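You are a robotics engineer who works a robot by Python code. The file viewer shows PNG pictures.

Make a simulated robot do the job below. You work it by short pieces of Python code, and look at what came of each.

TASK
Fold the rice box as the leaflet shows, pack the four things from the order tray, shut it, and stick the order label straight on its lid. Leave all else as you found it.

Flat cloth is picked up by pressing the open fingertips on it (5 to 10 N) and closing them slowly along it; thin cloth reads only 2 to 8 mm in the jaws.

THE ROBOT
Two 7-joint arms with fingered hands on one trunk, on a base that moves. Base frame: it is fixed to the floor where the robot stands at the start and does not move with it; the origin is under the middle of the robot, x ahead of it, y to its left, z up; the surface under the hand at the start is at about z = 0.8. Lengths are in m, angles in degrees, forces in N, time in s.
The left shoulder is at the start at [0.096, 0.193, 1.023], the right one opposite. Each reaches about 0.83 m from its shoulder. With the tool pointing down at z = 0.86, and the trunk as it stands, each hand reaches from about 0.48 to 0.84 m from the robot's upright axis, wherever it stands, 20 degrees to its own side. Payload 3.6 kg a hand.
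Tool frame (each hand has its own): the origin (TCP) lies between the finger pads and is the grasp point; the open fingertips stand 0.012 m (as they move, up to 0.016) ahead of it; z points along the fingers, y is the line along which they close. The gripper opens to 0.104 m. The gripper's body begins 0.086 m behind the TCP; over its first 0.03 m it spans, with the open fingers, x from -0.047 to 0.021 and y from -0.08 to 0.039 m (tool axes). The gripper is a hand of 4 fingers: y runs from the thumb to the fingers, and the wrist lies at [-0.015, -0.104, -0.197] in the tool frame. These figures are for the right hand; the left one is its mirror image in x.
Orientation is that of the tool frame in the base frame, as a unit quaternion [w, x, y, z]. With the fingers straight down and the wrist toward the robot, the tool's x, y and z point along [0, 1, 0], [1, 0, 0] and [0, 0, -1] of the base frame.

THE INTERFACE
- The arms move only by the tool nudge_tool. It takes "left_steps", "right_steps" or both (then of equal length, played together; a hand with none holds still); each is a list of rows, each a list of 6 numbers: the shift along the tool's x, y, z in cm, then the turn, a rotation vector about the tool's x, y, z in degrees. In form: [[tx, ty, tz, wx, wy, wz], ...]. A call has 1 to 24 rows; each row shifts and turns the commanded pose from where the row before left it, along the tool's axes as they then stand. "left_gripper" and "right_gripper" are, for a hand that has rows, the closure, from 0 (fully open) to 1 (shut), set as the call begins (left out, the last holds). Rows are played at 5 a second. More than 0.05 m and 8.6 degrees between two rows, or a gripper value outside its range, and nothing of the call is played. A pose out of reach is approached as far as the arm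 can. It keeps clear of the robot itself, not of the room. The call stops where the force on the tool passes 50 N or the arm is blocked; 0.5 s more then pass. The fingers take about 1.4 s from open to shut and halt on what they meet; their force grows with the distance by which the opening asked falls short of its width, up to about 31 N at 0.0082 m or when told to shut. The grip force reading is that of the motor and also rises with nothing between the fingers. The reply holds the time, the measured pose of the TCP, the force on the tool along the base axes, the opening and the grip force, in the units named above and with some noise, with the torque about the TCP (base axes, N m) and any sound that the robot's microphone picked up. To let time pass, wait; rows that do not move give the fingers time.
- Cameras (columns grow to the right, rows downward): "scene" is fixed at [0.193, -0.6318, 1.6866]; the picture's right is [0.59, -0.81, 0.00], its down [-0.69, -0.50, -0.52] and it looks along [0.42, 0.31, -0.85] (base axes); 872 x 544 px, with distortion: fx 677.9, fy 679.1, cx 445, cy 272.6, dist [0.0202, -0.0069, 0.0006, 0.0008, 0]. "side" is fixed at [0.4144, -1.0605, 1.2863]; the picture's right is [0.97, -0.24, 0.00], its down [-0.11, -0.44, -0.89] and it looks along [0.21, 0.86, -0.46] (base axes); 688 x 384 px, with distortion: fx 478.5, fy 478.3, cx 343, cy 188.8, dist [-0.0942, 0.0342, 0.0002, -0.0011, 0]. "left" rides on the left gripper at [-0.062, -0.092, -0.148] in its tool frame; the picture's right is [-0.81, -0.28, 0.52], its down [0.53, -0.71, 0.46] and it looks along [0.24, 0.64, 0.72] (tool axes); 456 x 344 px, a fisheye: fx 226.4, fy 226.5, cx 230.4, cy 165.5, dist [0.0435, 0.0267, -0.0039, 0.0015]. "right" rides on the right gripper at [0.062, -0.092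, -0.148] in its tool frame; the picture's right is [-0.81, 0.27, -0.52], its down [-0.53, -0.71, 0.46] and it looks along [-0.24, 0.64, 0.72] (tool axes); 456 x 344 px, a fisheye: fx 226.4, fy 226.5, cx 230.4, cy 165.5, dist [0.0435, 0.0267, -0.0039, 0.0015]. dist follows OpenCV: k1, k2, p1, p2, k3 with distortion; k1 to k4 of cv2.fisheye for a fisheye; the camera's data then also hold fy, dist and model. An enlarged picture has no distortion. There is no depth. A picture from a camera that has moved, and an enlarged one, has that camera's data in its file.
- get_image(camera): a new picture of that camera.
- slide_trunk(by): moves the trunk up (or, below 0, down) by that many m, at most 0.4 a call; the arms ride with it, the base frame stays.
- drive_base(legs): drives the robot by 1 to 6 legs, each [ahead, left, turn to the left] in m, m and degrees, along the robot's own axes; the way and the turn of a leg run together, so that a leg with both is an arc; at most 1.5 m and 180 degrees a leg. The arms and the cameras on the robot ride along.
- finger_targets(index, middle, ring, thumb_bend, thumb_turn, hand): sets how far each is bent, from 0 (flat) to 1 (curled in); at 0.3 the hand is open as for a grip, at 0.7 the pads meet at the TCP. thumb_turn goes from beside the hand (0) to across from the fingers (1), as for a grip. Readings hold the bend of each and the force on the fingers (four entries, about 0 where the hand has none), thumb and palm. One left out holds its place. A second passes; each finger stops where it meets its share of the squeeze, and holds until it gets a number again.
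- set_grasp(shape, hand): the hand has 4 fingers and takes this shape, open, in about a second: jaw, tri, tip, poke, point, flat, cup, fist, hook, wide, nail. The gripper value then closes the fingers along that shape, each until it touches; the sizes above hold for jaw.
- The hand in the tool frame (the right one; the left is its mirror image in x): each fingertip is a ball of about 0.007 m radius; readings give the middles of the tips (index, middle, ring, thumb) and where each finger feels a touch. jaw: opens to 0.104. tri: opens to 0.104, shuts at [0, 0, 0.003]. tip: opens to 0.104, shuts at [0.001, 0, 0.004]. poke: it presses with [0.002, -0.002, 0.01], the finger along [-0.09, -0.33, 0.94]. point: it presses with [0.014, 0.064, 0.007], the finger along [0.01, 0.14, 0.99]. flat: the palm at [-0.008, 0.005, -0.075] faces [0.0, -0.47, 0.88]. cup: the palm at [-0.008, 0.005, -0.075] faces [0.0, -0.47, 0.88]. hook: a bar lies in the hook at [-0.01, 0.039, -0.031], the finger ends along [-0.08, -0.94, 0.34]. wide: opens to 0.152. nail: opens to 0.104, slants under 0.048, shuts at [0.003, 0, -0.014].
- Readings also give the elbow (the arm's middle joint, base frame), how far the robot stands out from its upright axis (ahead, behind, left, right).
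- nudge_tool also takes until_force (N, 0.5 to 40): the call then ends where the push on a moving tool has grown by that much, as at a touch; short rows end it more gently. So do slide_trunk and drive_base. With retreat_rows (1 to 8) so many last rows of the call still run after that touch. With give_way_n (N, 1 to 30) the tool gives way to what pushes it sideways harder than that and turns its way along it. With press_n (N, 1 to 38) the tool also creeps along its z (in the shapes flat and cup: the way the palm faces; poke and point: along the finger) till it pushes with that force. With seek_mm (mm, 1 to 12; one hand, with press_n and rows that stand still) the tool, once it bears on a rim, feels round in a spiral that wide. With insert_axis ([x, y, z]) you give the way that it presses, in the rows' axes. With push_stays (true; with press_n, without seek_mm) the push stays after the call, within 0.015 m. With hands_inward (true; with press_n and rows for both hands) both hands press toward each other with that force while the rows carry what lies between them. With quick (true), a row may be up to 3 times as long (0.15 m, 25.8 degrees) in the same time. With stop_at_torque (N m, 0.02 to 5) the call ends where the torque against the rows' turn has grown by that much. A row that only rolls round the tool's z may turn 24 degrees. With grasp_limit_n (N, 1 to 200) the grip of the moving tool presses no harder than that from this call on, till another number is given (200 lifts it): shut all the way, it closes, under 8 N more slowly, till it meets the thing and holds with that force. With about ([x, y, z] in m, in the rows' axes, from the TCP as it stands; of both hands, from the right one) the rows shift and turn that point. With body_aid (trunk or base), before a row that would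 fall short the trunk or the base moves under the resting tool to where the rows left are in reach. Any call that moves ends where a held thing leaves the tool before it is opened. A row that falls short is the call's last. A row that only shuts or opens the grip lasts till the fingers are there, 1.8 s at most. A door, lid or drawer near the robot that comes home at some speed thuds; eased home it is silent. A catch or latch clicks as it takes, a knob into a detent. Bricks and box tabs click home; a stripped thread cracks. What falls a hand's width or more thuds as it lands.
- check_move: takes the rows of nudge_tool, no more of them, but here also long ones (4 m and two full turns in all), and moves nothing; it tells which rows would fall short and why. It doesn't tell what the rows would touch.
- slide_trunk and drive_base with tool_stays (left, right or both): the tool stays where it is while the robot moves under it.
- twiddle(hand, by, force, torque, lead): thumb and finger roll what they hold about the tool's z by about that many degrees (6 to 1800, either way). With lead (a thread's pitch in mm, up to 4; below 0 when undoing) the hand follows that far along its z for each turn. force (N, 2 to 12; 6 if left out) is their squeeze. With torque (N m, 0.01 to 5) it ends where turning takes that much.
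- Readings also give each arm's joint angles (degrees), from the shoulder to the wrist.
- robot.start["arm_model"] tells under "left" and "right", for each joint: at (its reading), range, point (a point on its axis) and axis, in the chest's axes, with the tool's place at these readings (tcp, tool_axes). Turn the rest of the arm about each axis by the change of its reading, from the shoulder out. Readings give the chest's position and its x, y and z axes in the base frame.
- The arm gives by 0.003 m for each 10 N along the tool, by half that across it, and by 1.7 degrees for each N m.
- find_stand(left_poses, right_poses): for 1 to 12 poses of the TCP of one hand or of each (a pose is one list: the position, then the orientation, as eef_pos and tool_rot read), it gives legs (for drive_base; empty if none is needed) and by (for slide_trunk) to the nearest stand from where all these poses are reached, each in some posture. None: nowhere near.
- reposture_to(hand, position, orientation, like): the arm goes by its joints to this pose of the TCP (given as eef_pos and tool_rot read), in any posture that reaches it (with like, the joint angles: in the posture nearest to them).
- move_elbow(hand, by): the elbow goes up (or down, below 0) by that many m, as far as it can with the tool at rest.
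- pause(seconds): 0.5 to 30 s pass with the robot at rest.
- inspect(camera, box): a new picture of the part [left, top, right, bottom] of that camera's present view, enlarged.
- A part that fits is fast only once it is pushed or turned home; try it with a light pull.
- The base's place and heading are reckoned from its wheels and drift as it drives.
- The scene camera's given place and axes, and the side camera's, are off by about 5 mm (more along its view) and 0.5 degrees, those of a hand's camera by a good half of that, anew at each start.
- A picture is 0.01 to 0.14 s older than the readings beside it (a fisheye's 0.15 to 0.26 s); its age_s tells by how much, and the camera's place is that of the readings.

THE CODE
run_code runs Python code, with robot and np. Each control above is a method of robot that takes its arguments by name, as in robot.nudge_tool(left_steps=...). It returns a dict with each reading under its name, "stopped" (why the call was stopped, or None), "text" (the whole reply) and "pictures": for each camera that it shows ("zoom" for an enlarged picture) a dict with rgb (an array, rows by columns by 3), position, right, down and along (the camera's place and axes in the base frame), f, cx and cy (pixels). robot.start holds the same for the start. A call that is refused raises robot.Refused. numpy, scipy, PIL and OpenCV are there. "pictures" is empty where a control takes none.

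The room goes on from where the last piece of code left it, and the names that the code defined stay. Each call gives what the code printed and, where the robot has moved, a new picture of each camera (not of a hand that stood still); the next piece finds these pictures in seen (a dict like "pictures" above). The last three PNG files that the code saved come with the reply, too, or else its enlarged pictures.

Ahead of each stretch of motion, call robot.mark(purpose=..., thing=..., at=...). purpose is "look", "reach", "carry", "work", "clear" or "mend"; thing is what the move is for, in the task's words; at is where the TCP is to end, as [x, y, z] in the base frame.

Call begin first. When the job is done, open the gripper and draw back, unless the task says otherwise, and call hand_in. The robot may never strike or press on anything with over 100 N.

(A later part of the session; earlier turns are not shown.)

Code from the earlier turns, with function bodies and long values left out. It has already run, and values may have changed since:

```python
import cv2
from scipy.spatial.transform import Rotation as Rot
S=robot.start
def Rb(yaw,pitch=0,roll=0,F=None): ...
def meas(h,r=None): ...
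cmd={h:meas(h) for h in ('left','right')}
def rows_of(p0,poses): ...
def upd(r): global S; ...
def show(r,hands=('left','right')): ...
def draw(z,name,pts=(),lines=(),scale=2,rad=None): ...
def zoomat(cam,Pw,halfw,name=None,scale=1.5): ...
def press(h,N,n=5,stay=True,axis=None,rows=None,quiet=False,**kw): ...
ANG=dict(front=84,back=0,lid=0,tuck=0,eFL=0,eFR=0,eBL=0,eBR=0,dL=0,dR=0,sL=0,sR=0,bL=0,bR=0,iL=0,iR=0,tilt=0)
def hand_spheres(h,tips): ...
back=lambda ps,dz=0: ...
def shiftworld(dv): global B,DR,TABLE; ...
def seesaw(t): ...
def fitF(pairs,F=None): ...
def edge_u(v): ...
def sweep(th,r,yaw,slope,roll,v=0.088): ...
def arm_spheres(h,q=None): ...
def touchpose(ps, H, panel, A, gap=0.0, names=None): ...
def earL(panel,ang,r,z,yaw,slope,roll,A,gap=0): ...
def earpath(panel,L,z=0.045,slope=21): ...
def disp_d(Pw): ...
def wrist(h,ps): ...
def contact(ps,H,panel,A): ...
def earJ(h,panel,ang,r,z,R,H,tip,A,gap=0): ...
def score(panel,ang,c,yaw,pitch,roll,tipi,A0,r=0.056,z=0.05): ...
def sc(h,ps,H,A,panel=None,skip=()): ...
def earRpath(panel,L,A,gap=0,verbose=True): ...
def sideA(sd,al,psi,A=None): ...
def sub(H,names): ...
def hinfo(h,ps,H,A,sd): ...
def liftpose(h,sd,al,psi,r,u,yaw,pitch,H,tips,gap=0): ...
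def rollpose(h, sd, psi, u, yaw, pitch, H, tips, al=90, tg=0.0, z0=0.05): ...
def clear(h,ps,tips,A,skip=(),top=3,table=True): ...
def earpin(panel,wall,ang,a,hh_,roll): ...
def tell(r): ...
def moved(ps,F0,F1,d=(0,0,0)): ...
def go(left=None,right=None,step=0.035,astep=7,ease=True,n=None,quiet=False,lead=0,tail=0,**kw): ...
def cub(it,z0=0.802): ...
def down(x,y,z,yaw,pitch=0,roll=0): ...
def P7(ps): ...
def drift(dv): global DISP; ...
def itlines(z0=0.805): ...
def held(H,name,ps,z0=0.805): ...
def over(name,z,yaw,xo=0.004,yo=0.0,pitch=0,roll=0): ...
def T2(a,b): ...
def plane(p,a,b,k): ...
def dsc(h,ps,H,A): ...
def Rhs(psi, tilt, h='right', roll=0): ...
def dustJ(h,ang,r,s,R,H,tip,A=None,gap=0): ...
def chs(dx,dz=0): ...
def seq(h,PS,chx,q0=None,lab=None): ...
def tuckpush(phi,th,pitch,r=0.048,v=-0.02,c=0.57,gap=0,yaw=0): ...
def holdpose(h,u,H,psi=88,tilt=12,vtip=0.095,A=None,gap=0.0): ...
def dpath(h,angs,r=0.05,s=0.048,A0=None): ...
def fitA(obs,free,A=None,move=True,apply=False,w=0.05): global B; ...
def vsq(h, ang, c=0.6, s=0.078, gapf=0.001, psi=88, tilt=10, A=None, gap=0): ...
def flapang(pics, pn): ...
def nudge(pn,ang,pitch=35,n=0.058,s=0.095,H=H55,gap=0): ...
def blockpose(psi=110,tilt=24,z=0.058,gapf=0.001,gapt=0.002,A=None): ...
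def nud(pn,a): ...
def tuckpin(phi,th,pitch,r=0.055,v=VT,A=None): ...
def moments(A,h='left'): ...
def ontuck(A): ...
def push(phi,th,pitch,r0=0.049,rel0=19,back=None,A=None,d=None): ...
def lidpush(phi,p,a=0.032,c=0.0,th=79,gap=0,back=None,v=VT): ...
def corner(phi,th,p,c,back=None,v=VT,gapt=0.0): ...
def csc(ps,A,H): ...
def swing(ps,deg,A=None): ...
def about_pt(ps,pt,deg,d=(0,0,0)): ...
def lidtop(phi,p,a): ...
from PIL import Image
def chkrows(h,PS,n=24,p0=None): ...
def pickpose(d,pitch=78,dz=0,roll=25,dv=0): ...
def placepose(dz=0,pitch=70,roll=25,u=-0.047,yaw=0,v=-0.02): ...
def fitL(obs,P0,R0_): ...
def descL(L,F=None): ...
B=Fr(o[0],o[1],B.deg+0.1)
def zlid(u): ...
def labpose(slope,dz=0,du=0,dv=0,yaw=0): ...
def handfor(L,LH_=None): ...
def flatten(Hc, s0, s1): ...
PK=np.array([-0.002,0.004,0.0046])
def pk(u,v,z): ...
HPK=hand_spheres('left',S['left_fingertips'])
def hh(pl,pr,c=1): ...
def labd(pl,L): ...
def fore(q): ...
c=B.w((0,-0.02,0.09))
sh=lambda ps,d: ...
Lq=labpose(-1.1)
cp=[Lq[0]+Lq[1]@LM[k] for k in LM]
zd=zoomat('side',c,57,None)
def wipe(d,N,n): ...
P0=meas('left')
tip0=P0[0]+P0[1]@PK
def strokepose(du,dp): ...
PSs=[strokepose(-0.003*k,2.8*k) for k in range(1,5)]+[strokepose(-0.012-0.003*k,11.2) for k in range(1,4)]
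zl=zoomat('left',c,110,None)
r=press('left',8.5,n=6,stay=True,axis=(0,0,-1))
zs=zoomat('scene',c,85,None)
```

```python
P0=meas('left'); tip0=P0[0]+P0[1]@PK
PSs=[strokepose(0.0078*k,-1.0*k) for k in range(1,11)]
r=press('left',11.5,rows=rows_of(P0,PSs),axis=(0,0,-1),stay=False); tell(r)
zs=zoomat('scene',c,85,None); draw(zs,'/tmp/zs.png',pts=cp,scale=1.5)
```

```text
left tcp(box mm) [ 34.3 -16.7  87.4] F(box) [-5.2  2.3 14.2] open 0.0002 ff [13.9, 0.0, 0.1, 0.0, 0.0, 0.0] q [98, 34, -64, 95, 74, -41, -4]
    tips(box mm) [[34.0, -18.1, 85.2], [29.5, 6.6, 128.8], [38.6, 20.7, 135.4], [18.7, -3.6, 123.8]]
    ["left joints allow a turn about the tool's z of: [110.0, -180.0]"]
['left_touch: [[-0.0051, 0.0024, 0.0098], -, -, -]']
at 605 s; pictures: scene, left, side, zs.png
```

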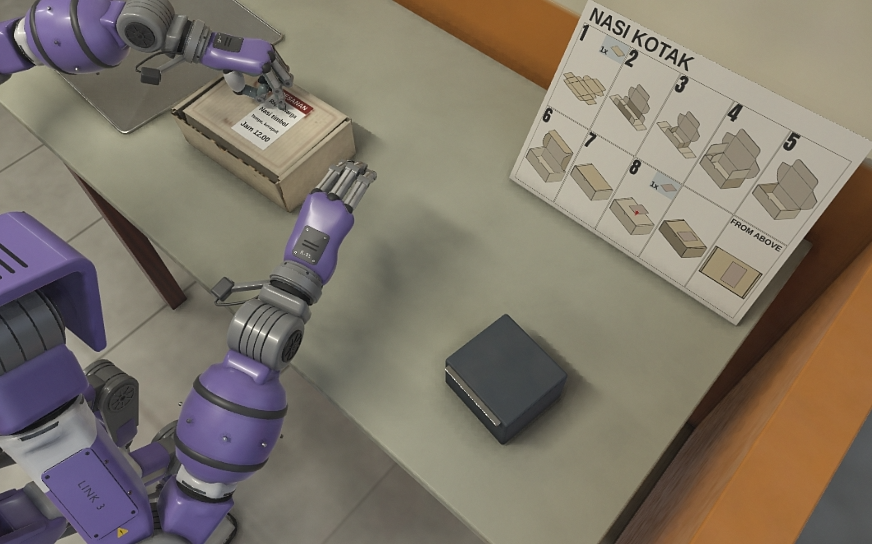

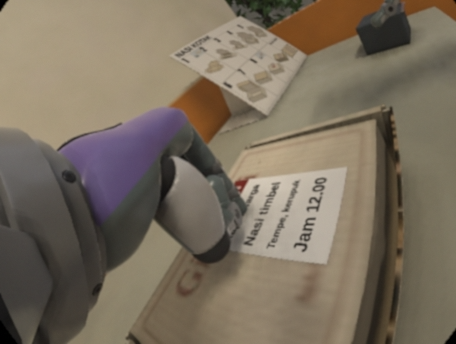

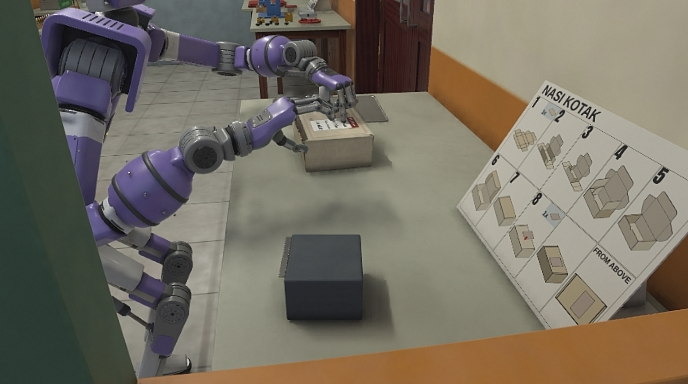

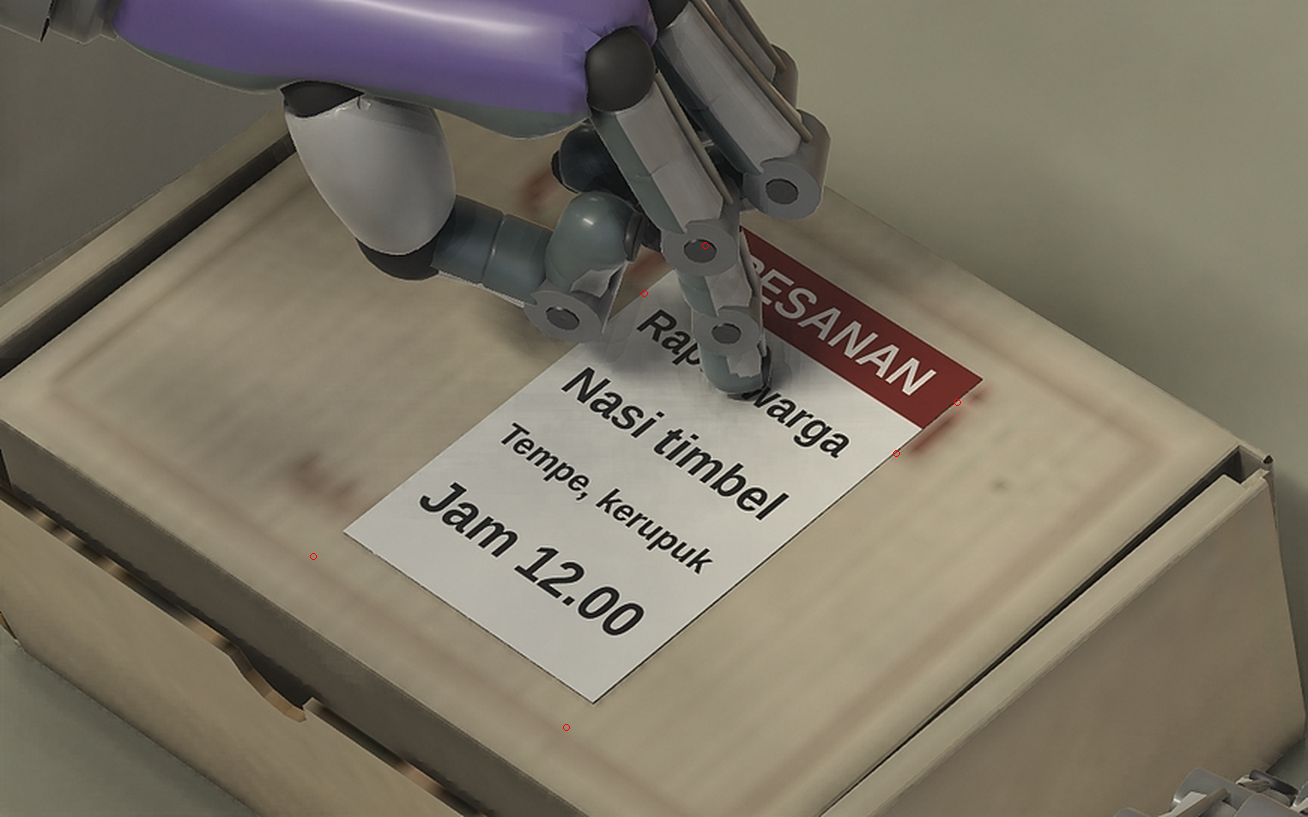

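```python
print(r['text'])
zs=zoomat('scene',B.w((0,0,0.05)),115,'/tmp/zs.png',2); zd=zoomat('side',B.w((0,0,0.05)),57,'/tmp/zd.png',2); zr=zoomat('right',B.w((0,-0.1,0.05)),75,'/tmp/zr.png',2)
```

```text
time: 605.4
left_eef_pos: [0.7008, 0.0592, 0.8874]
left_tool_rot: [0.197, 0.939, 0.276, 0.053]
left_ft_force: [-5.1, 2.5, 14.2]
left_torque: [-0.08, 0.06, -0.04]
left_opening: 0.0002
left_finger_force: 0.1
left_shape: poke
left_bend: [0.72, 0.93, 0.95, 1.0, 1.0]
left_finger forces: [13.9, 0.0, 0.1, 0.0, 0.0, 0.0]
left_fingertips: [[-0.001, 0.0, 0.0024], [0.0089, -0.0035, -0.0468], [0.0244, -0.0067, -0.0555], [-0.0057, -0.0035, -0.0412]]
left_touch: [[-0.0051, 0.0024, 0.0098], -, -, -]
left_joint angles: [97.5, 34.0, -64.4, 95.0, 73.9, -41.2, -4.5]
left_elbow: [0.4314, 0.4321, 0.9761]
right_eef_pos: [0.5769, -0.1916, 0.9611]
right_tool_rot: [0.253, 0.575, 0.645, 0.436]
right_ft_force: [0.0, 0.2, 0.1]
right_torque: [0.01, -0.01, 0.02]
right_opening: 0.0712
right_finger_force: 0.1
right_shape: jaw
right_bend: [0.42, 0.42, 0.42, 0.43, 0.99]
right_finger forces: [0.0, 0.0, 0.0, 0.0, 0.0, 0.1]
right_fingertips: [[0.0063, 0.0425, 0.0038], [-0.0109, 0.0427, 0.0047], [-0.0282, 0.0441, 0.0002], [-0.0001, -0.0447, 0.0034]]
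right_joint angles: [11.5, 31.1, 25.7, 139.0, 47.2, -24.4, 7.3]
right_elbow: [0.1066, -0.279, 0.8368]
left joints allow a turn about the tool's z of: [110.0, -180.0]
trunk travel left (down, up): [-0.318, 0.218]
robot x, y, heading: [0.0932, 0.0861, 0.0]
stands out: [0.647, 0.282, 0.421, 0.436]
chest position: [0.1609, 0.0845, 1.0974]
chest axes: [[0.8361, -0.0007, -0.5486], [0.0007, 1.0, -0.0002], [0.5486, -0.0003, 0.8361]]
at 605 s; pictures: zs.png, zd.png, zr.png
```

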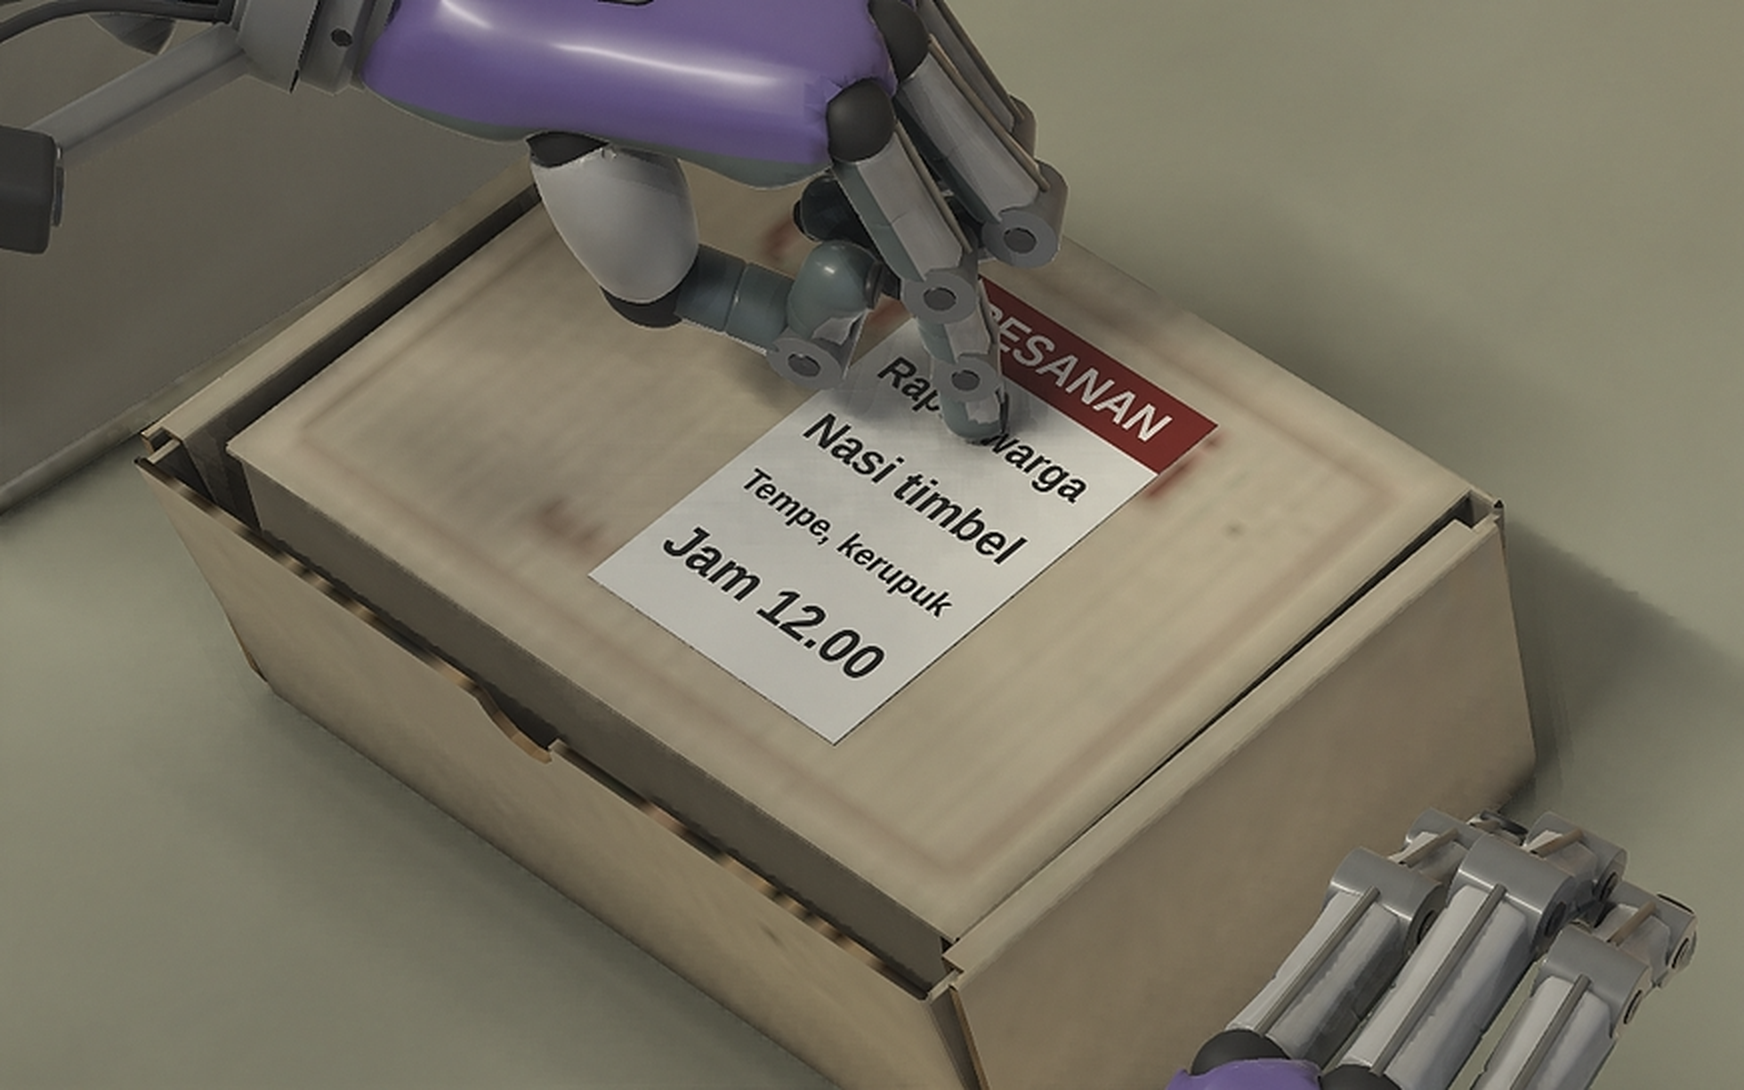

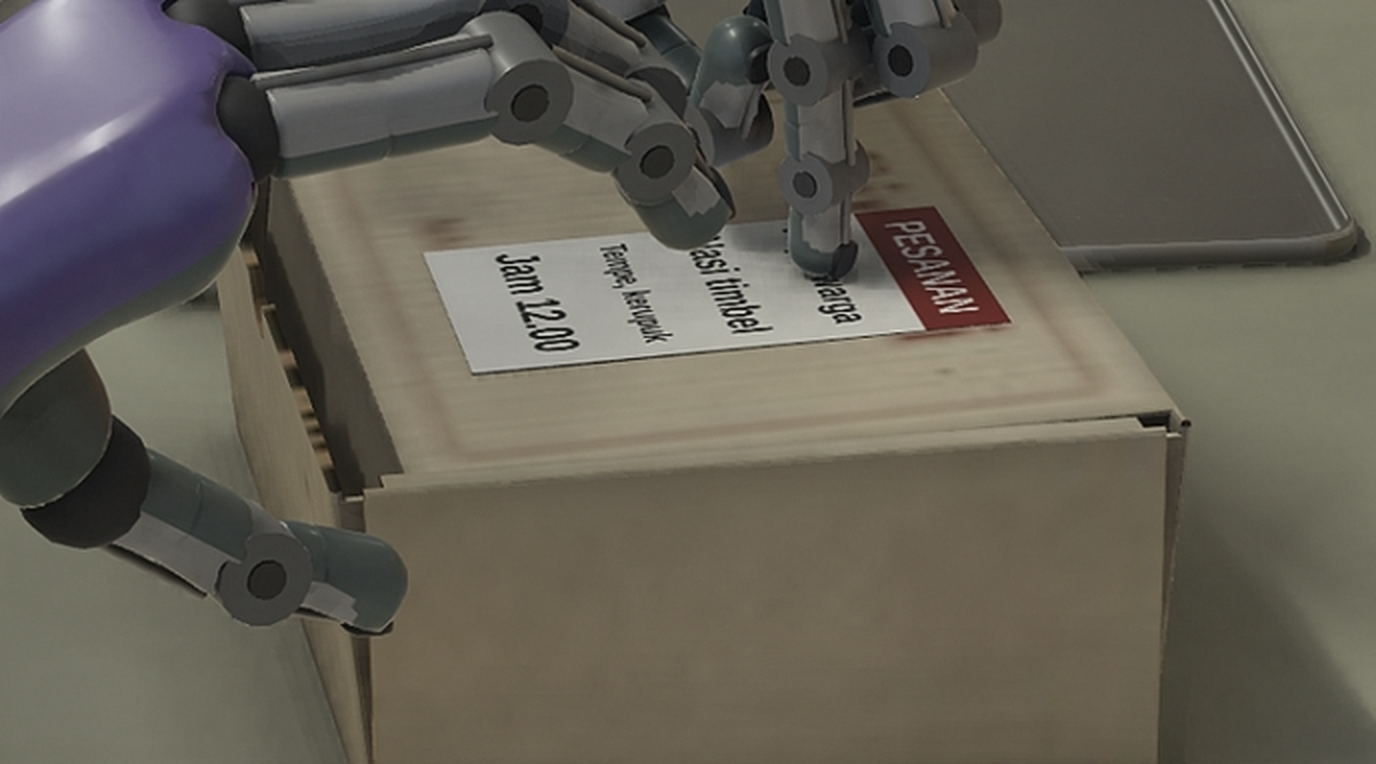

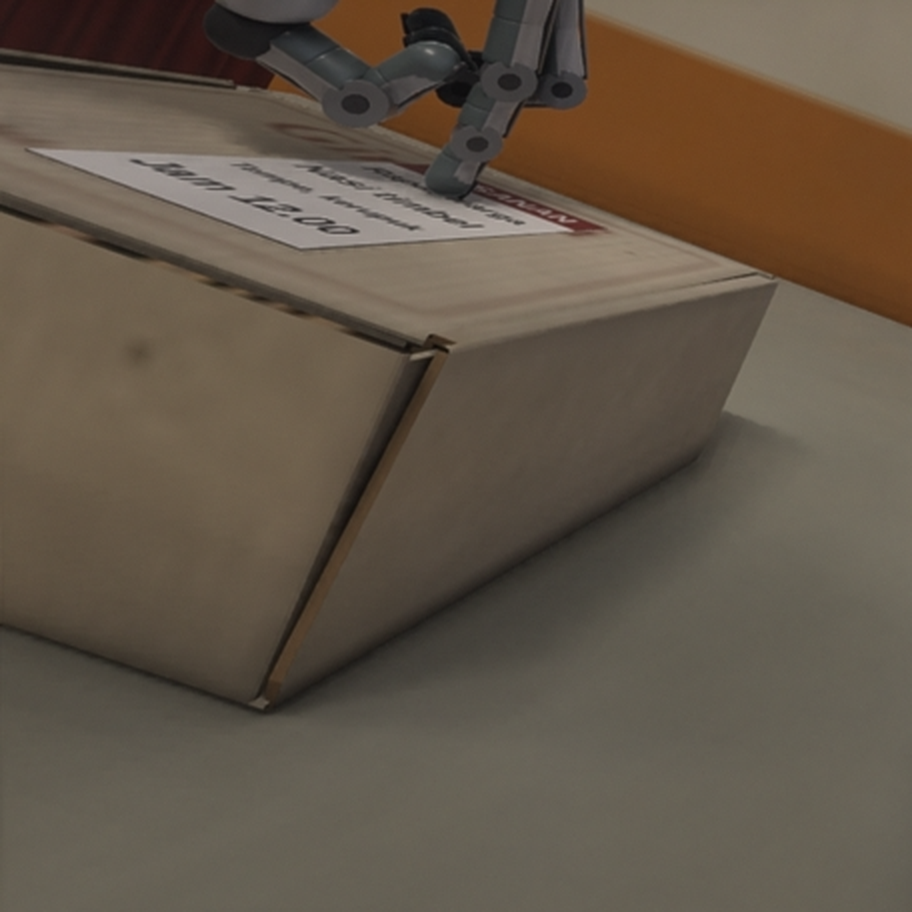

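```python
robot.mark(purpose='mend',thing='lid of the rice box',at=[float(v) for v in meas('left')[0]+B.R@np.array([-0.014,0,0])])
r=wipe((-0.014,0,0),9,5); tell(r)
zs=zoomat('scene',c,85,None); draw(zs,'/tmp/zs.png',pts=cp,scale=1.5); zd=zoomat('side',B.w((0,0,0.05)),57,'/tmp/zd.png',2)
```

```text
left tcp(box mm) [ 23.1 -15.6  87.5] F(box) [ 2.6 -0.5  9.8] open 0.0002 ff [9.9, 0.1, 0.0, 0.1, 0.1, 0.0] q [97, 35, -64, 98, 71, -42, -1]
    tips(box mm) [[23.6, -19.0, 85.0], [18.1, 7.5, 129.0], [27.2, 21.6, 135.7], [7.4, -2.7, 124.0]]
    ["left joints allow a turn about the tool's z of: [150.0, -170.0]"]
['left_touch: [[-0.0052, 0.0029, 0.011], -, -, -]']
at 607 s; pictures: scene, left, side, zs.png, zd.png
```

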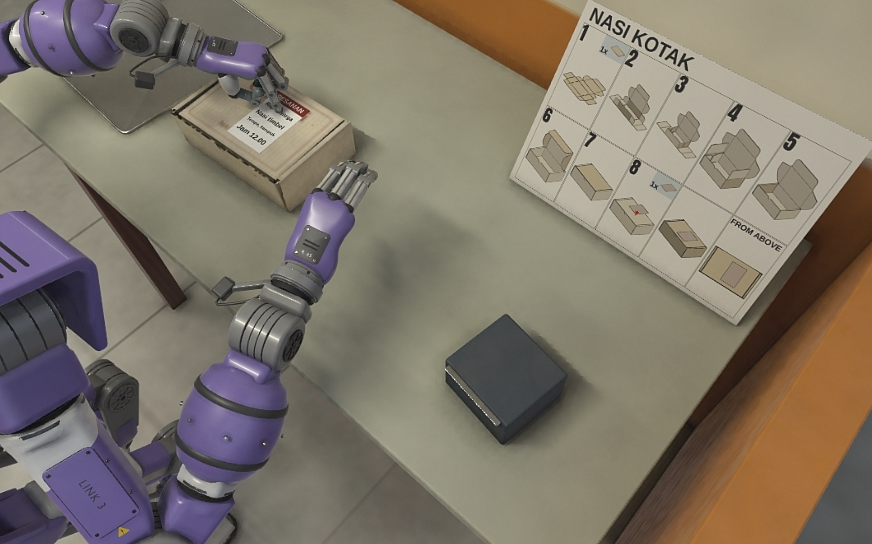

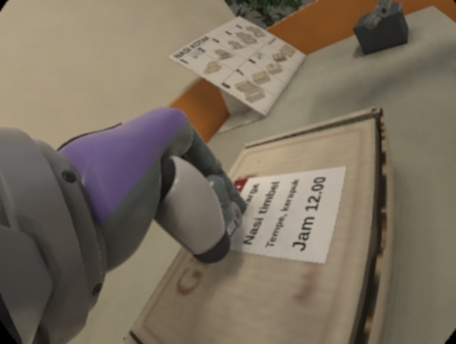

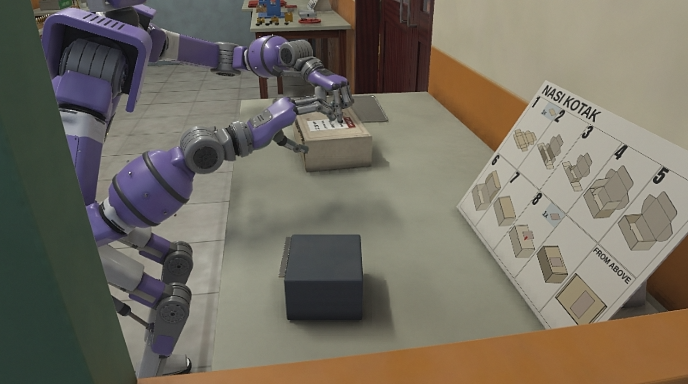

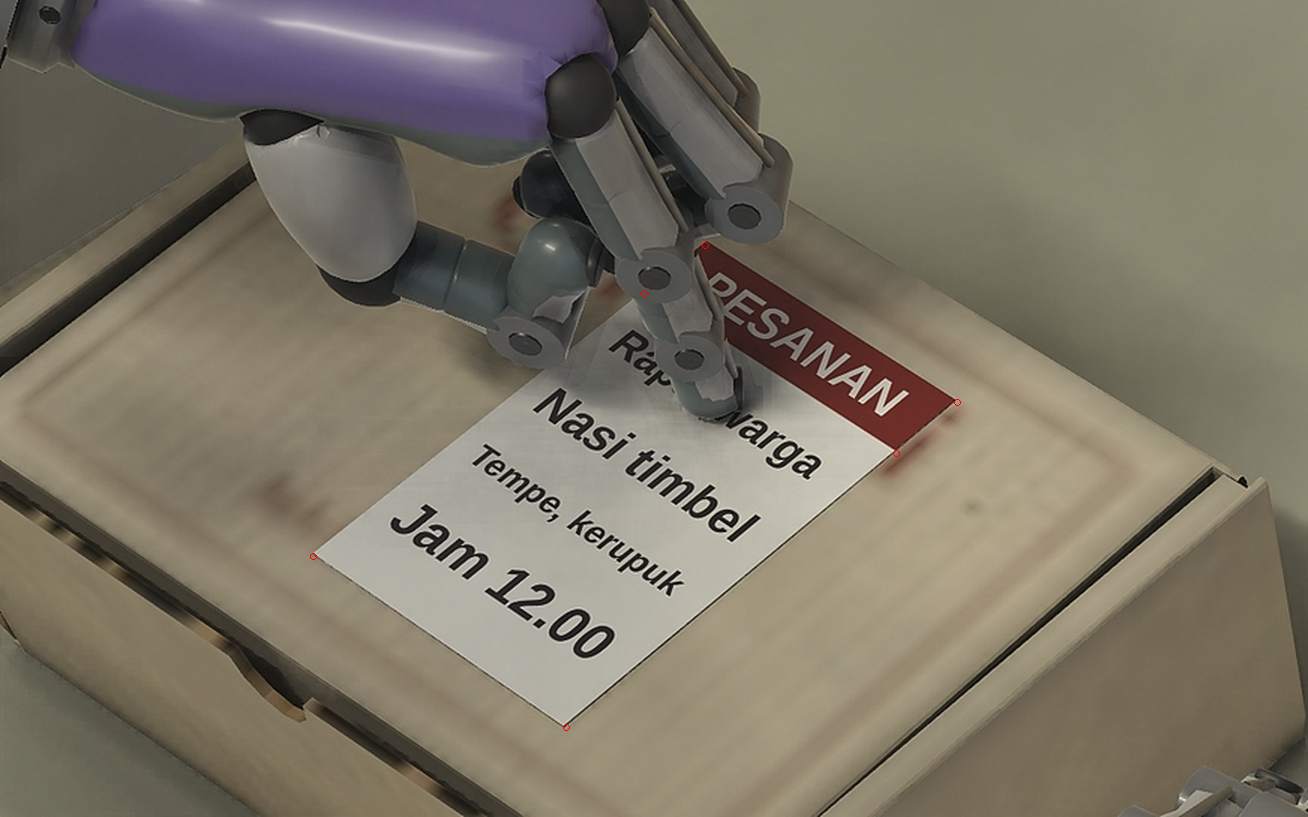

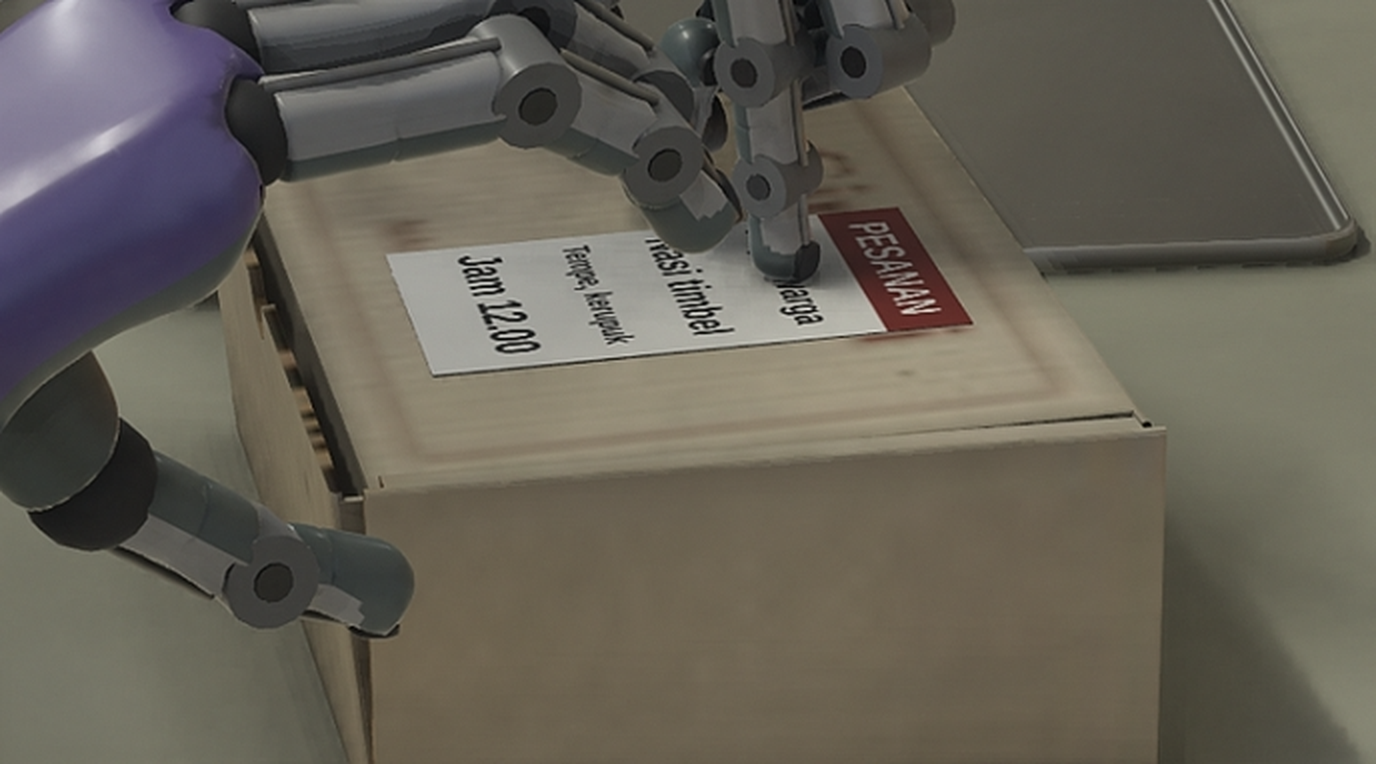

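```python
cmd['left']=meas('left')
LE=[sh(cmd['left'],(0,0,0.02)),sh(cmd['left'],(-0.01,0.03,0.07)),(B.w((-0.04,0.17,0.215)),Rb(-30,35))]
robot.mark(purpose='clear',thing='rice box',at=[float(v) for v in LE[-1][0]])
r=go(left=LE,step=0.025); tell(r)
r=upd(robot.set_grasp(shape='jaw',hand='left')); show(r,['left'])
zs=zoomat('scene',B.w((0,0,0.05)),115,'/tmp/zs.png',2); zd=zoomat('side',B.w((0,0,0.05)),57,'/tmp/zd.png',2); zl=zoomat('left',B.w((0,0,0.06)),100,'/tmp/zl.png',2)
```

```text
left tcp(box mm) [-40.2 168.7 212.1] F(box) [-0.   0.1  0. ] open 0.0002 ff [0.1, 0.0, 0.1, 0.0, 0.0, 0.0] q [90, 74, -46, 130, 58, -39, 33]
    tips(box mm) [[-39.1, 164.3, 209.4], [-61.0, 191.0, 248.8], [-59.7, 208.2, 254.3], [-65.6, 176.8, 244.1]]
    ["left joints allow a turn about the tool's z of: [200.0, -130.0]"]
[]
left tcp(box mm) [-40.6 168.6 212.3] F(box) [0.6 0.  0. ] open 0.0952 ff [0.1, 0.1, 0.0, 0.0, 0.0, 0.0] q [90, 74, -46, 130, 58, -39, 33]
    tips(box mm) [[-1.8, 139.6, 240.3], [6.1, 154.1, 240.5], [10.3, 170.3, 240.2], [-79.9, 192.4, 178.7]]
at 613 s; pictures: scene, left, side, zs.png, zd.png, zl.png
```

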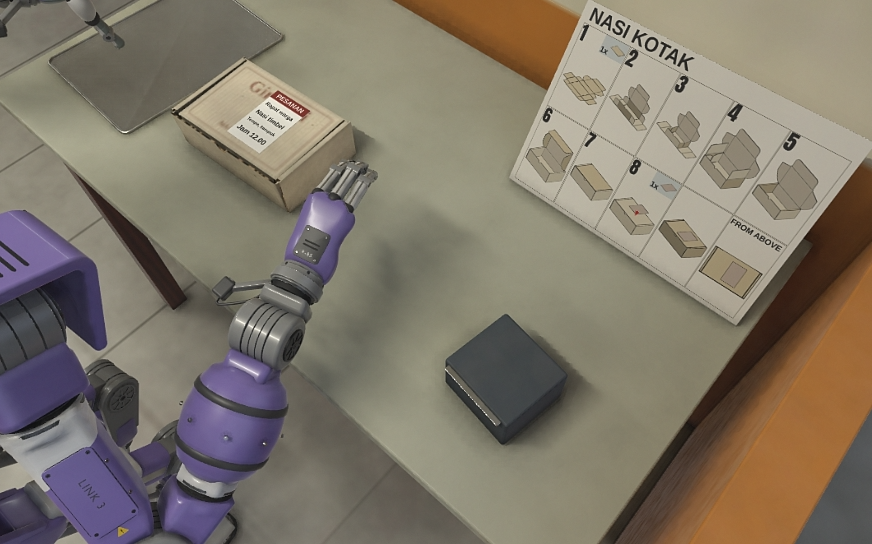

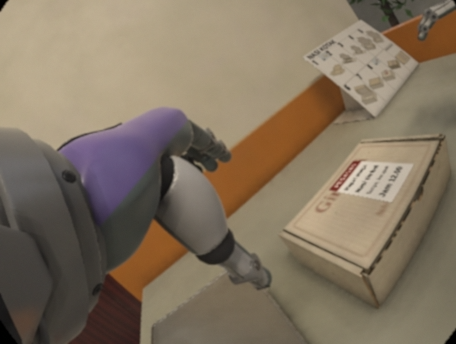

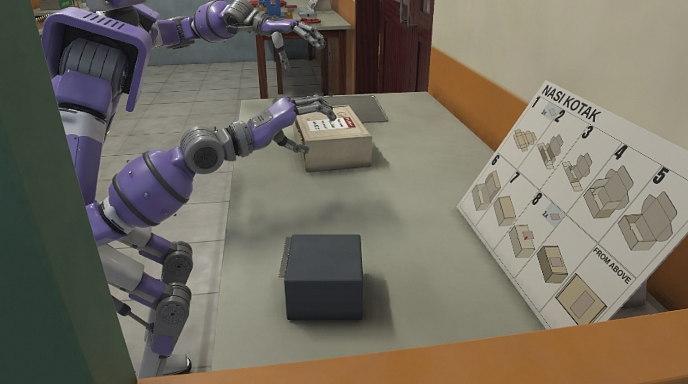

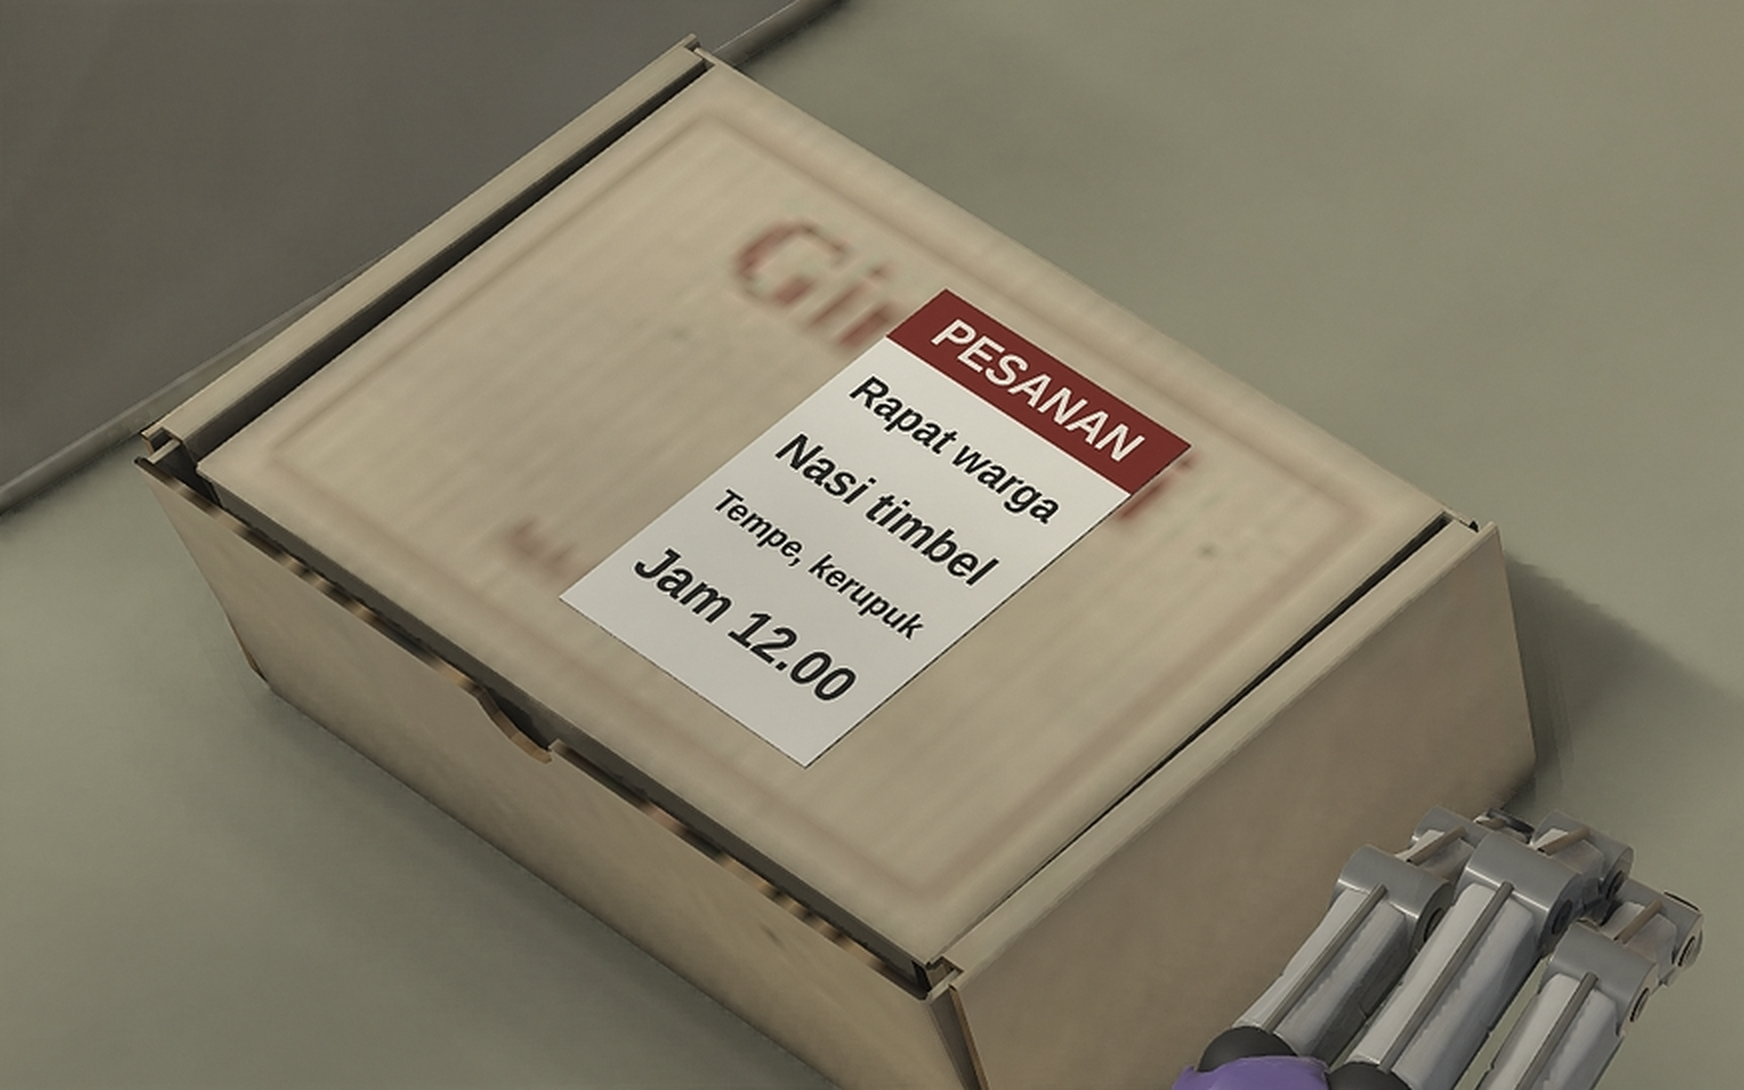

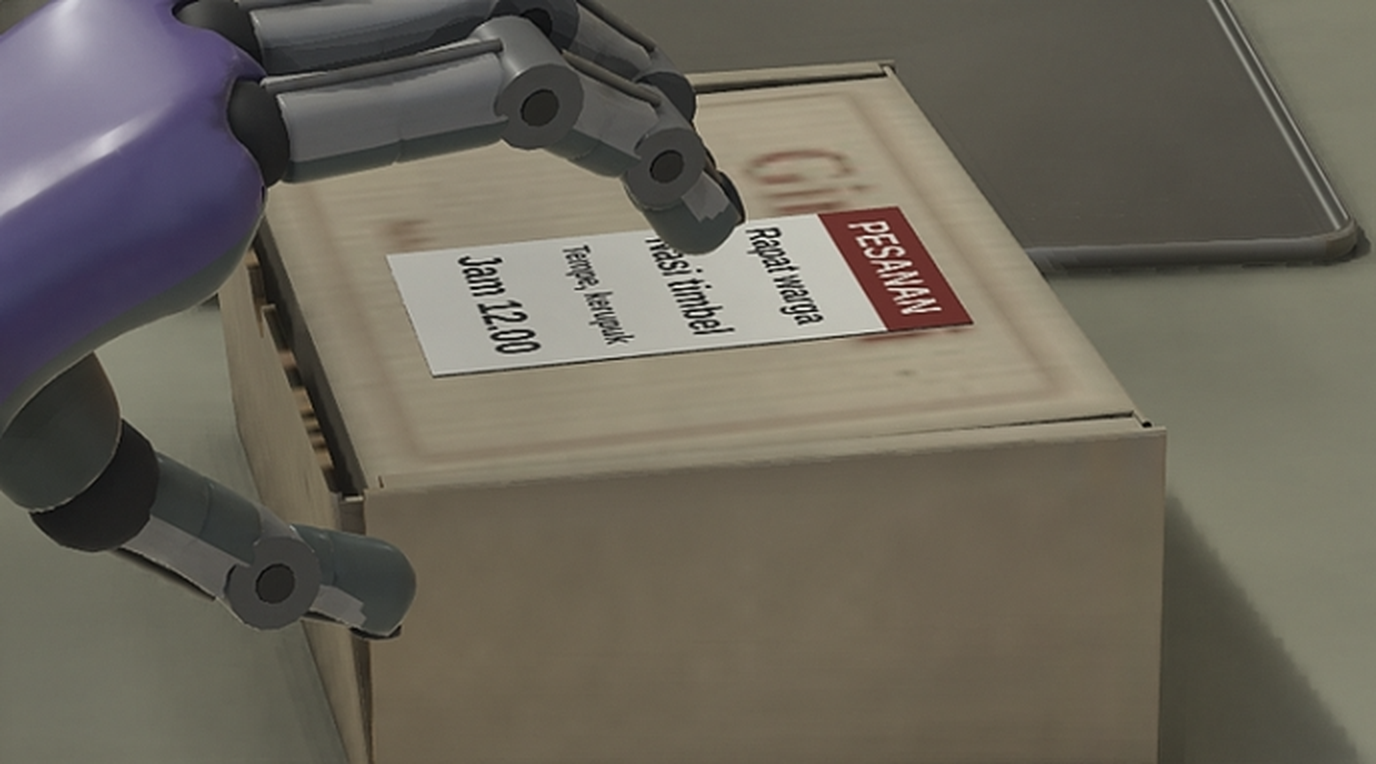

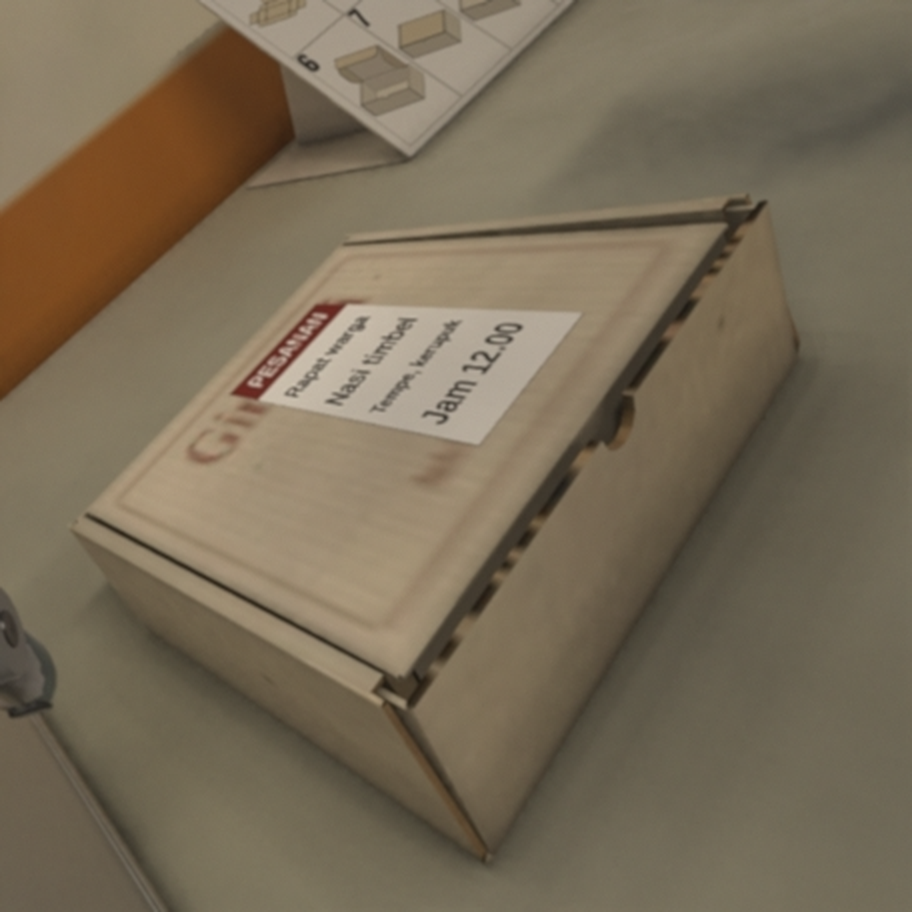

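```python
r=upd(robot.pause(seconds=3)); tell(r)
z2=zoomat('scene',B.w((0,0,0.05)),115,None)
print('change in the enlarged picture', np.abs(cv2.GaussianBlur(z2['rgb'].astype(np.float32),(0,0),2)-cv2.GaussianBlur(zs['rgb'].astype(np.float32),(0,0),2))[:400].max().round(1))
lid=np.float32([(714,63),(1446,511),(929,960),(197,463)]); M=cv2.getPerspectiveTransform(lid,np.float32([(77,113.5),(77,-113.5),(-77,-113.5),(-77,113.5)]))
lb=cv2.perspectiveTransform(np.float32([[(946,289),(1191,444),(806,766),(560,599)]]),M)[0]; print(lb.round(1),'centre',lb.mean(0).round(1))
d=(lb[0]+lb[1]-lb[2]-lb[3]); e=(lb[0]+lb[3]-lb[1]-lb[2]); print('skew deg',np.degrees(np.arctan2(d[1],d[0])).round(2),np.degrees(np.arctan2(-e[0],e[1])).round(2))
now=robot.get_image(camera='scene')['pictures']['scene']['rgb']; st=robot.start['pictures']['scene']['rgb']
Image.fromarray(np.vstack([st,now])).save('/tmp/cmp.png'); Image.fromarray(((st.astype(int)+now)//2).astype(np.uint8)).resize((1308,816)).save('/tmp/bl.png')
for h in('left','right'): print(h,clear(h,meas(h),hand_spheres(h,S[h+'_fingertips']),ANG,top=2))
```

```text
[]
change in the enlarged picture 2.9
[[ 58.7  19.8]
 [ 58.  -56.2]
 [-56.2 -55.7]
 [-55.8  20.3]] centre [  1.2 -17.9]
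skew deg -0.25 -0.43
left [(110, 'bL', 'th3'), (110, 'sL', 'th3')]
right [(114, 'TABLE', 'th3'), (145, 'sR', 'th3')]
at 618 s; pictures: scene, side, cmp.png, bl.png
```

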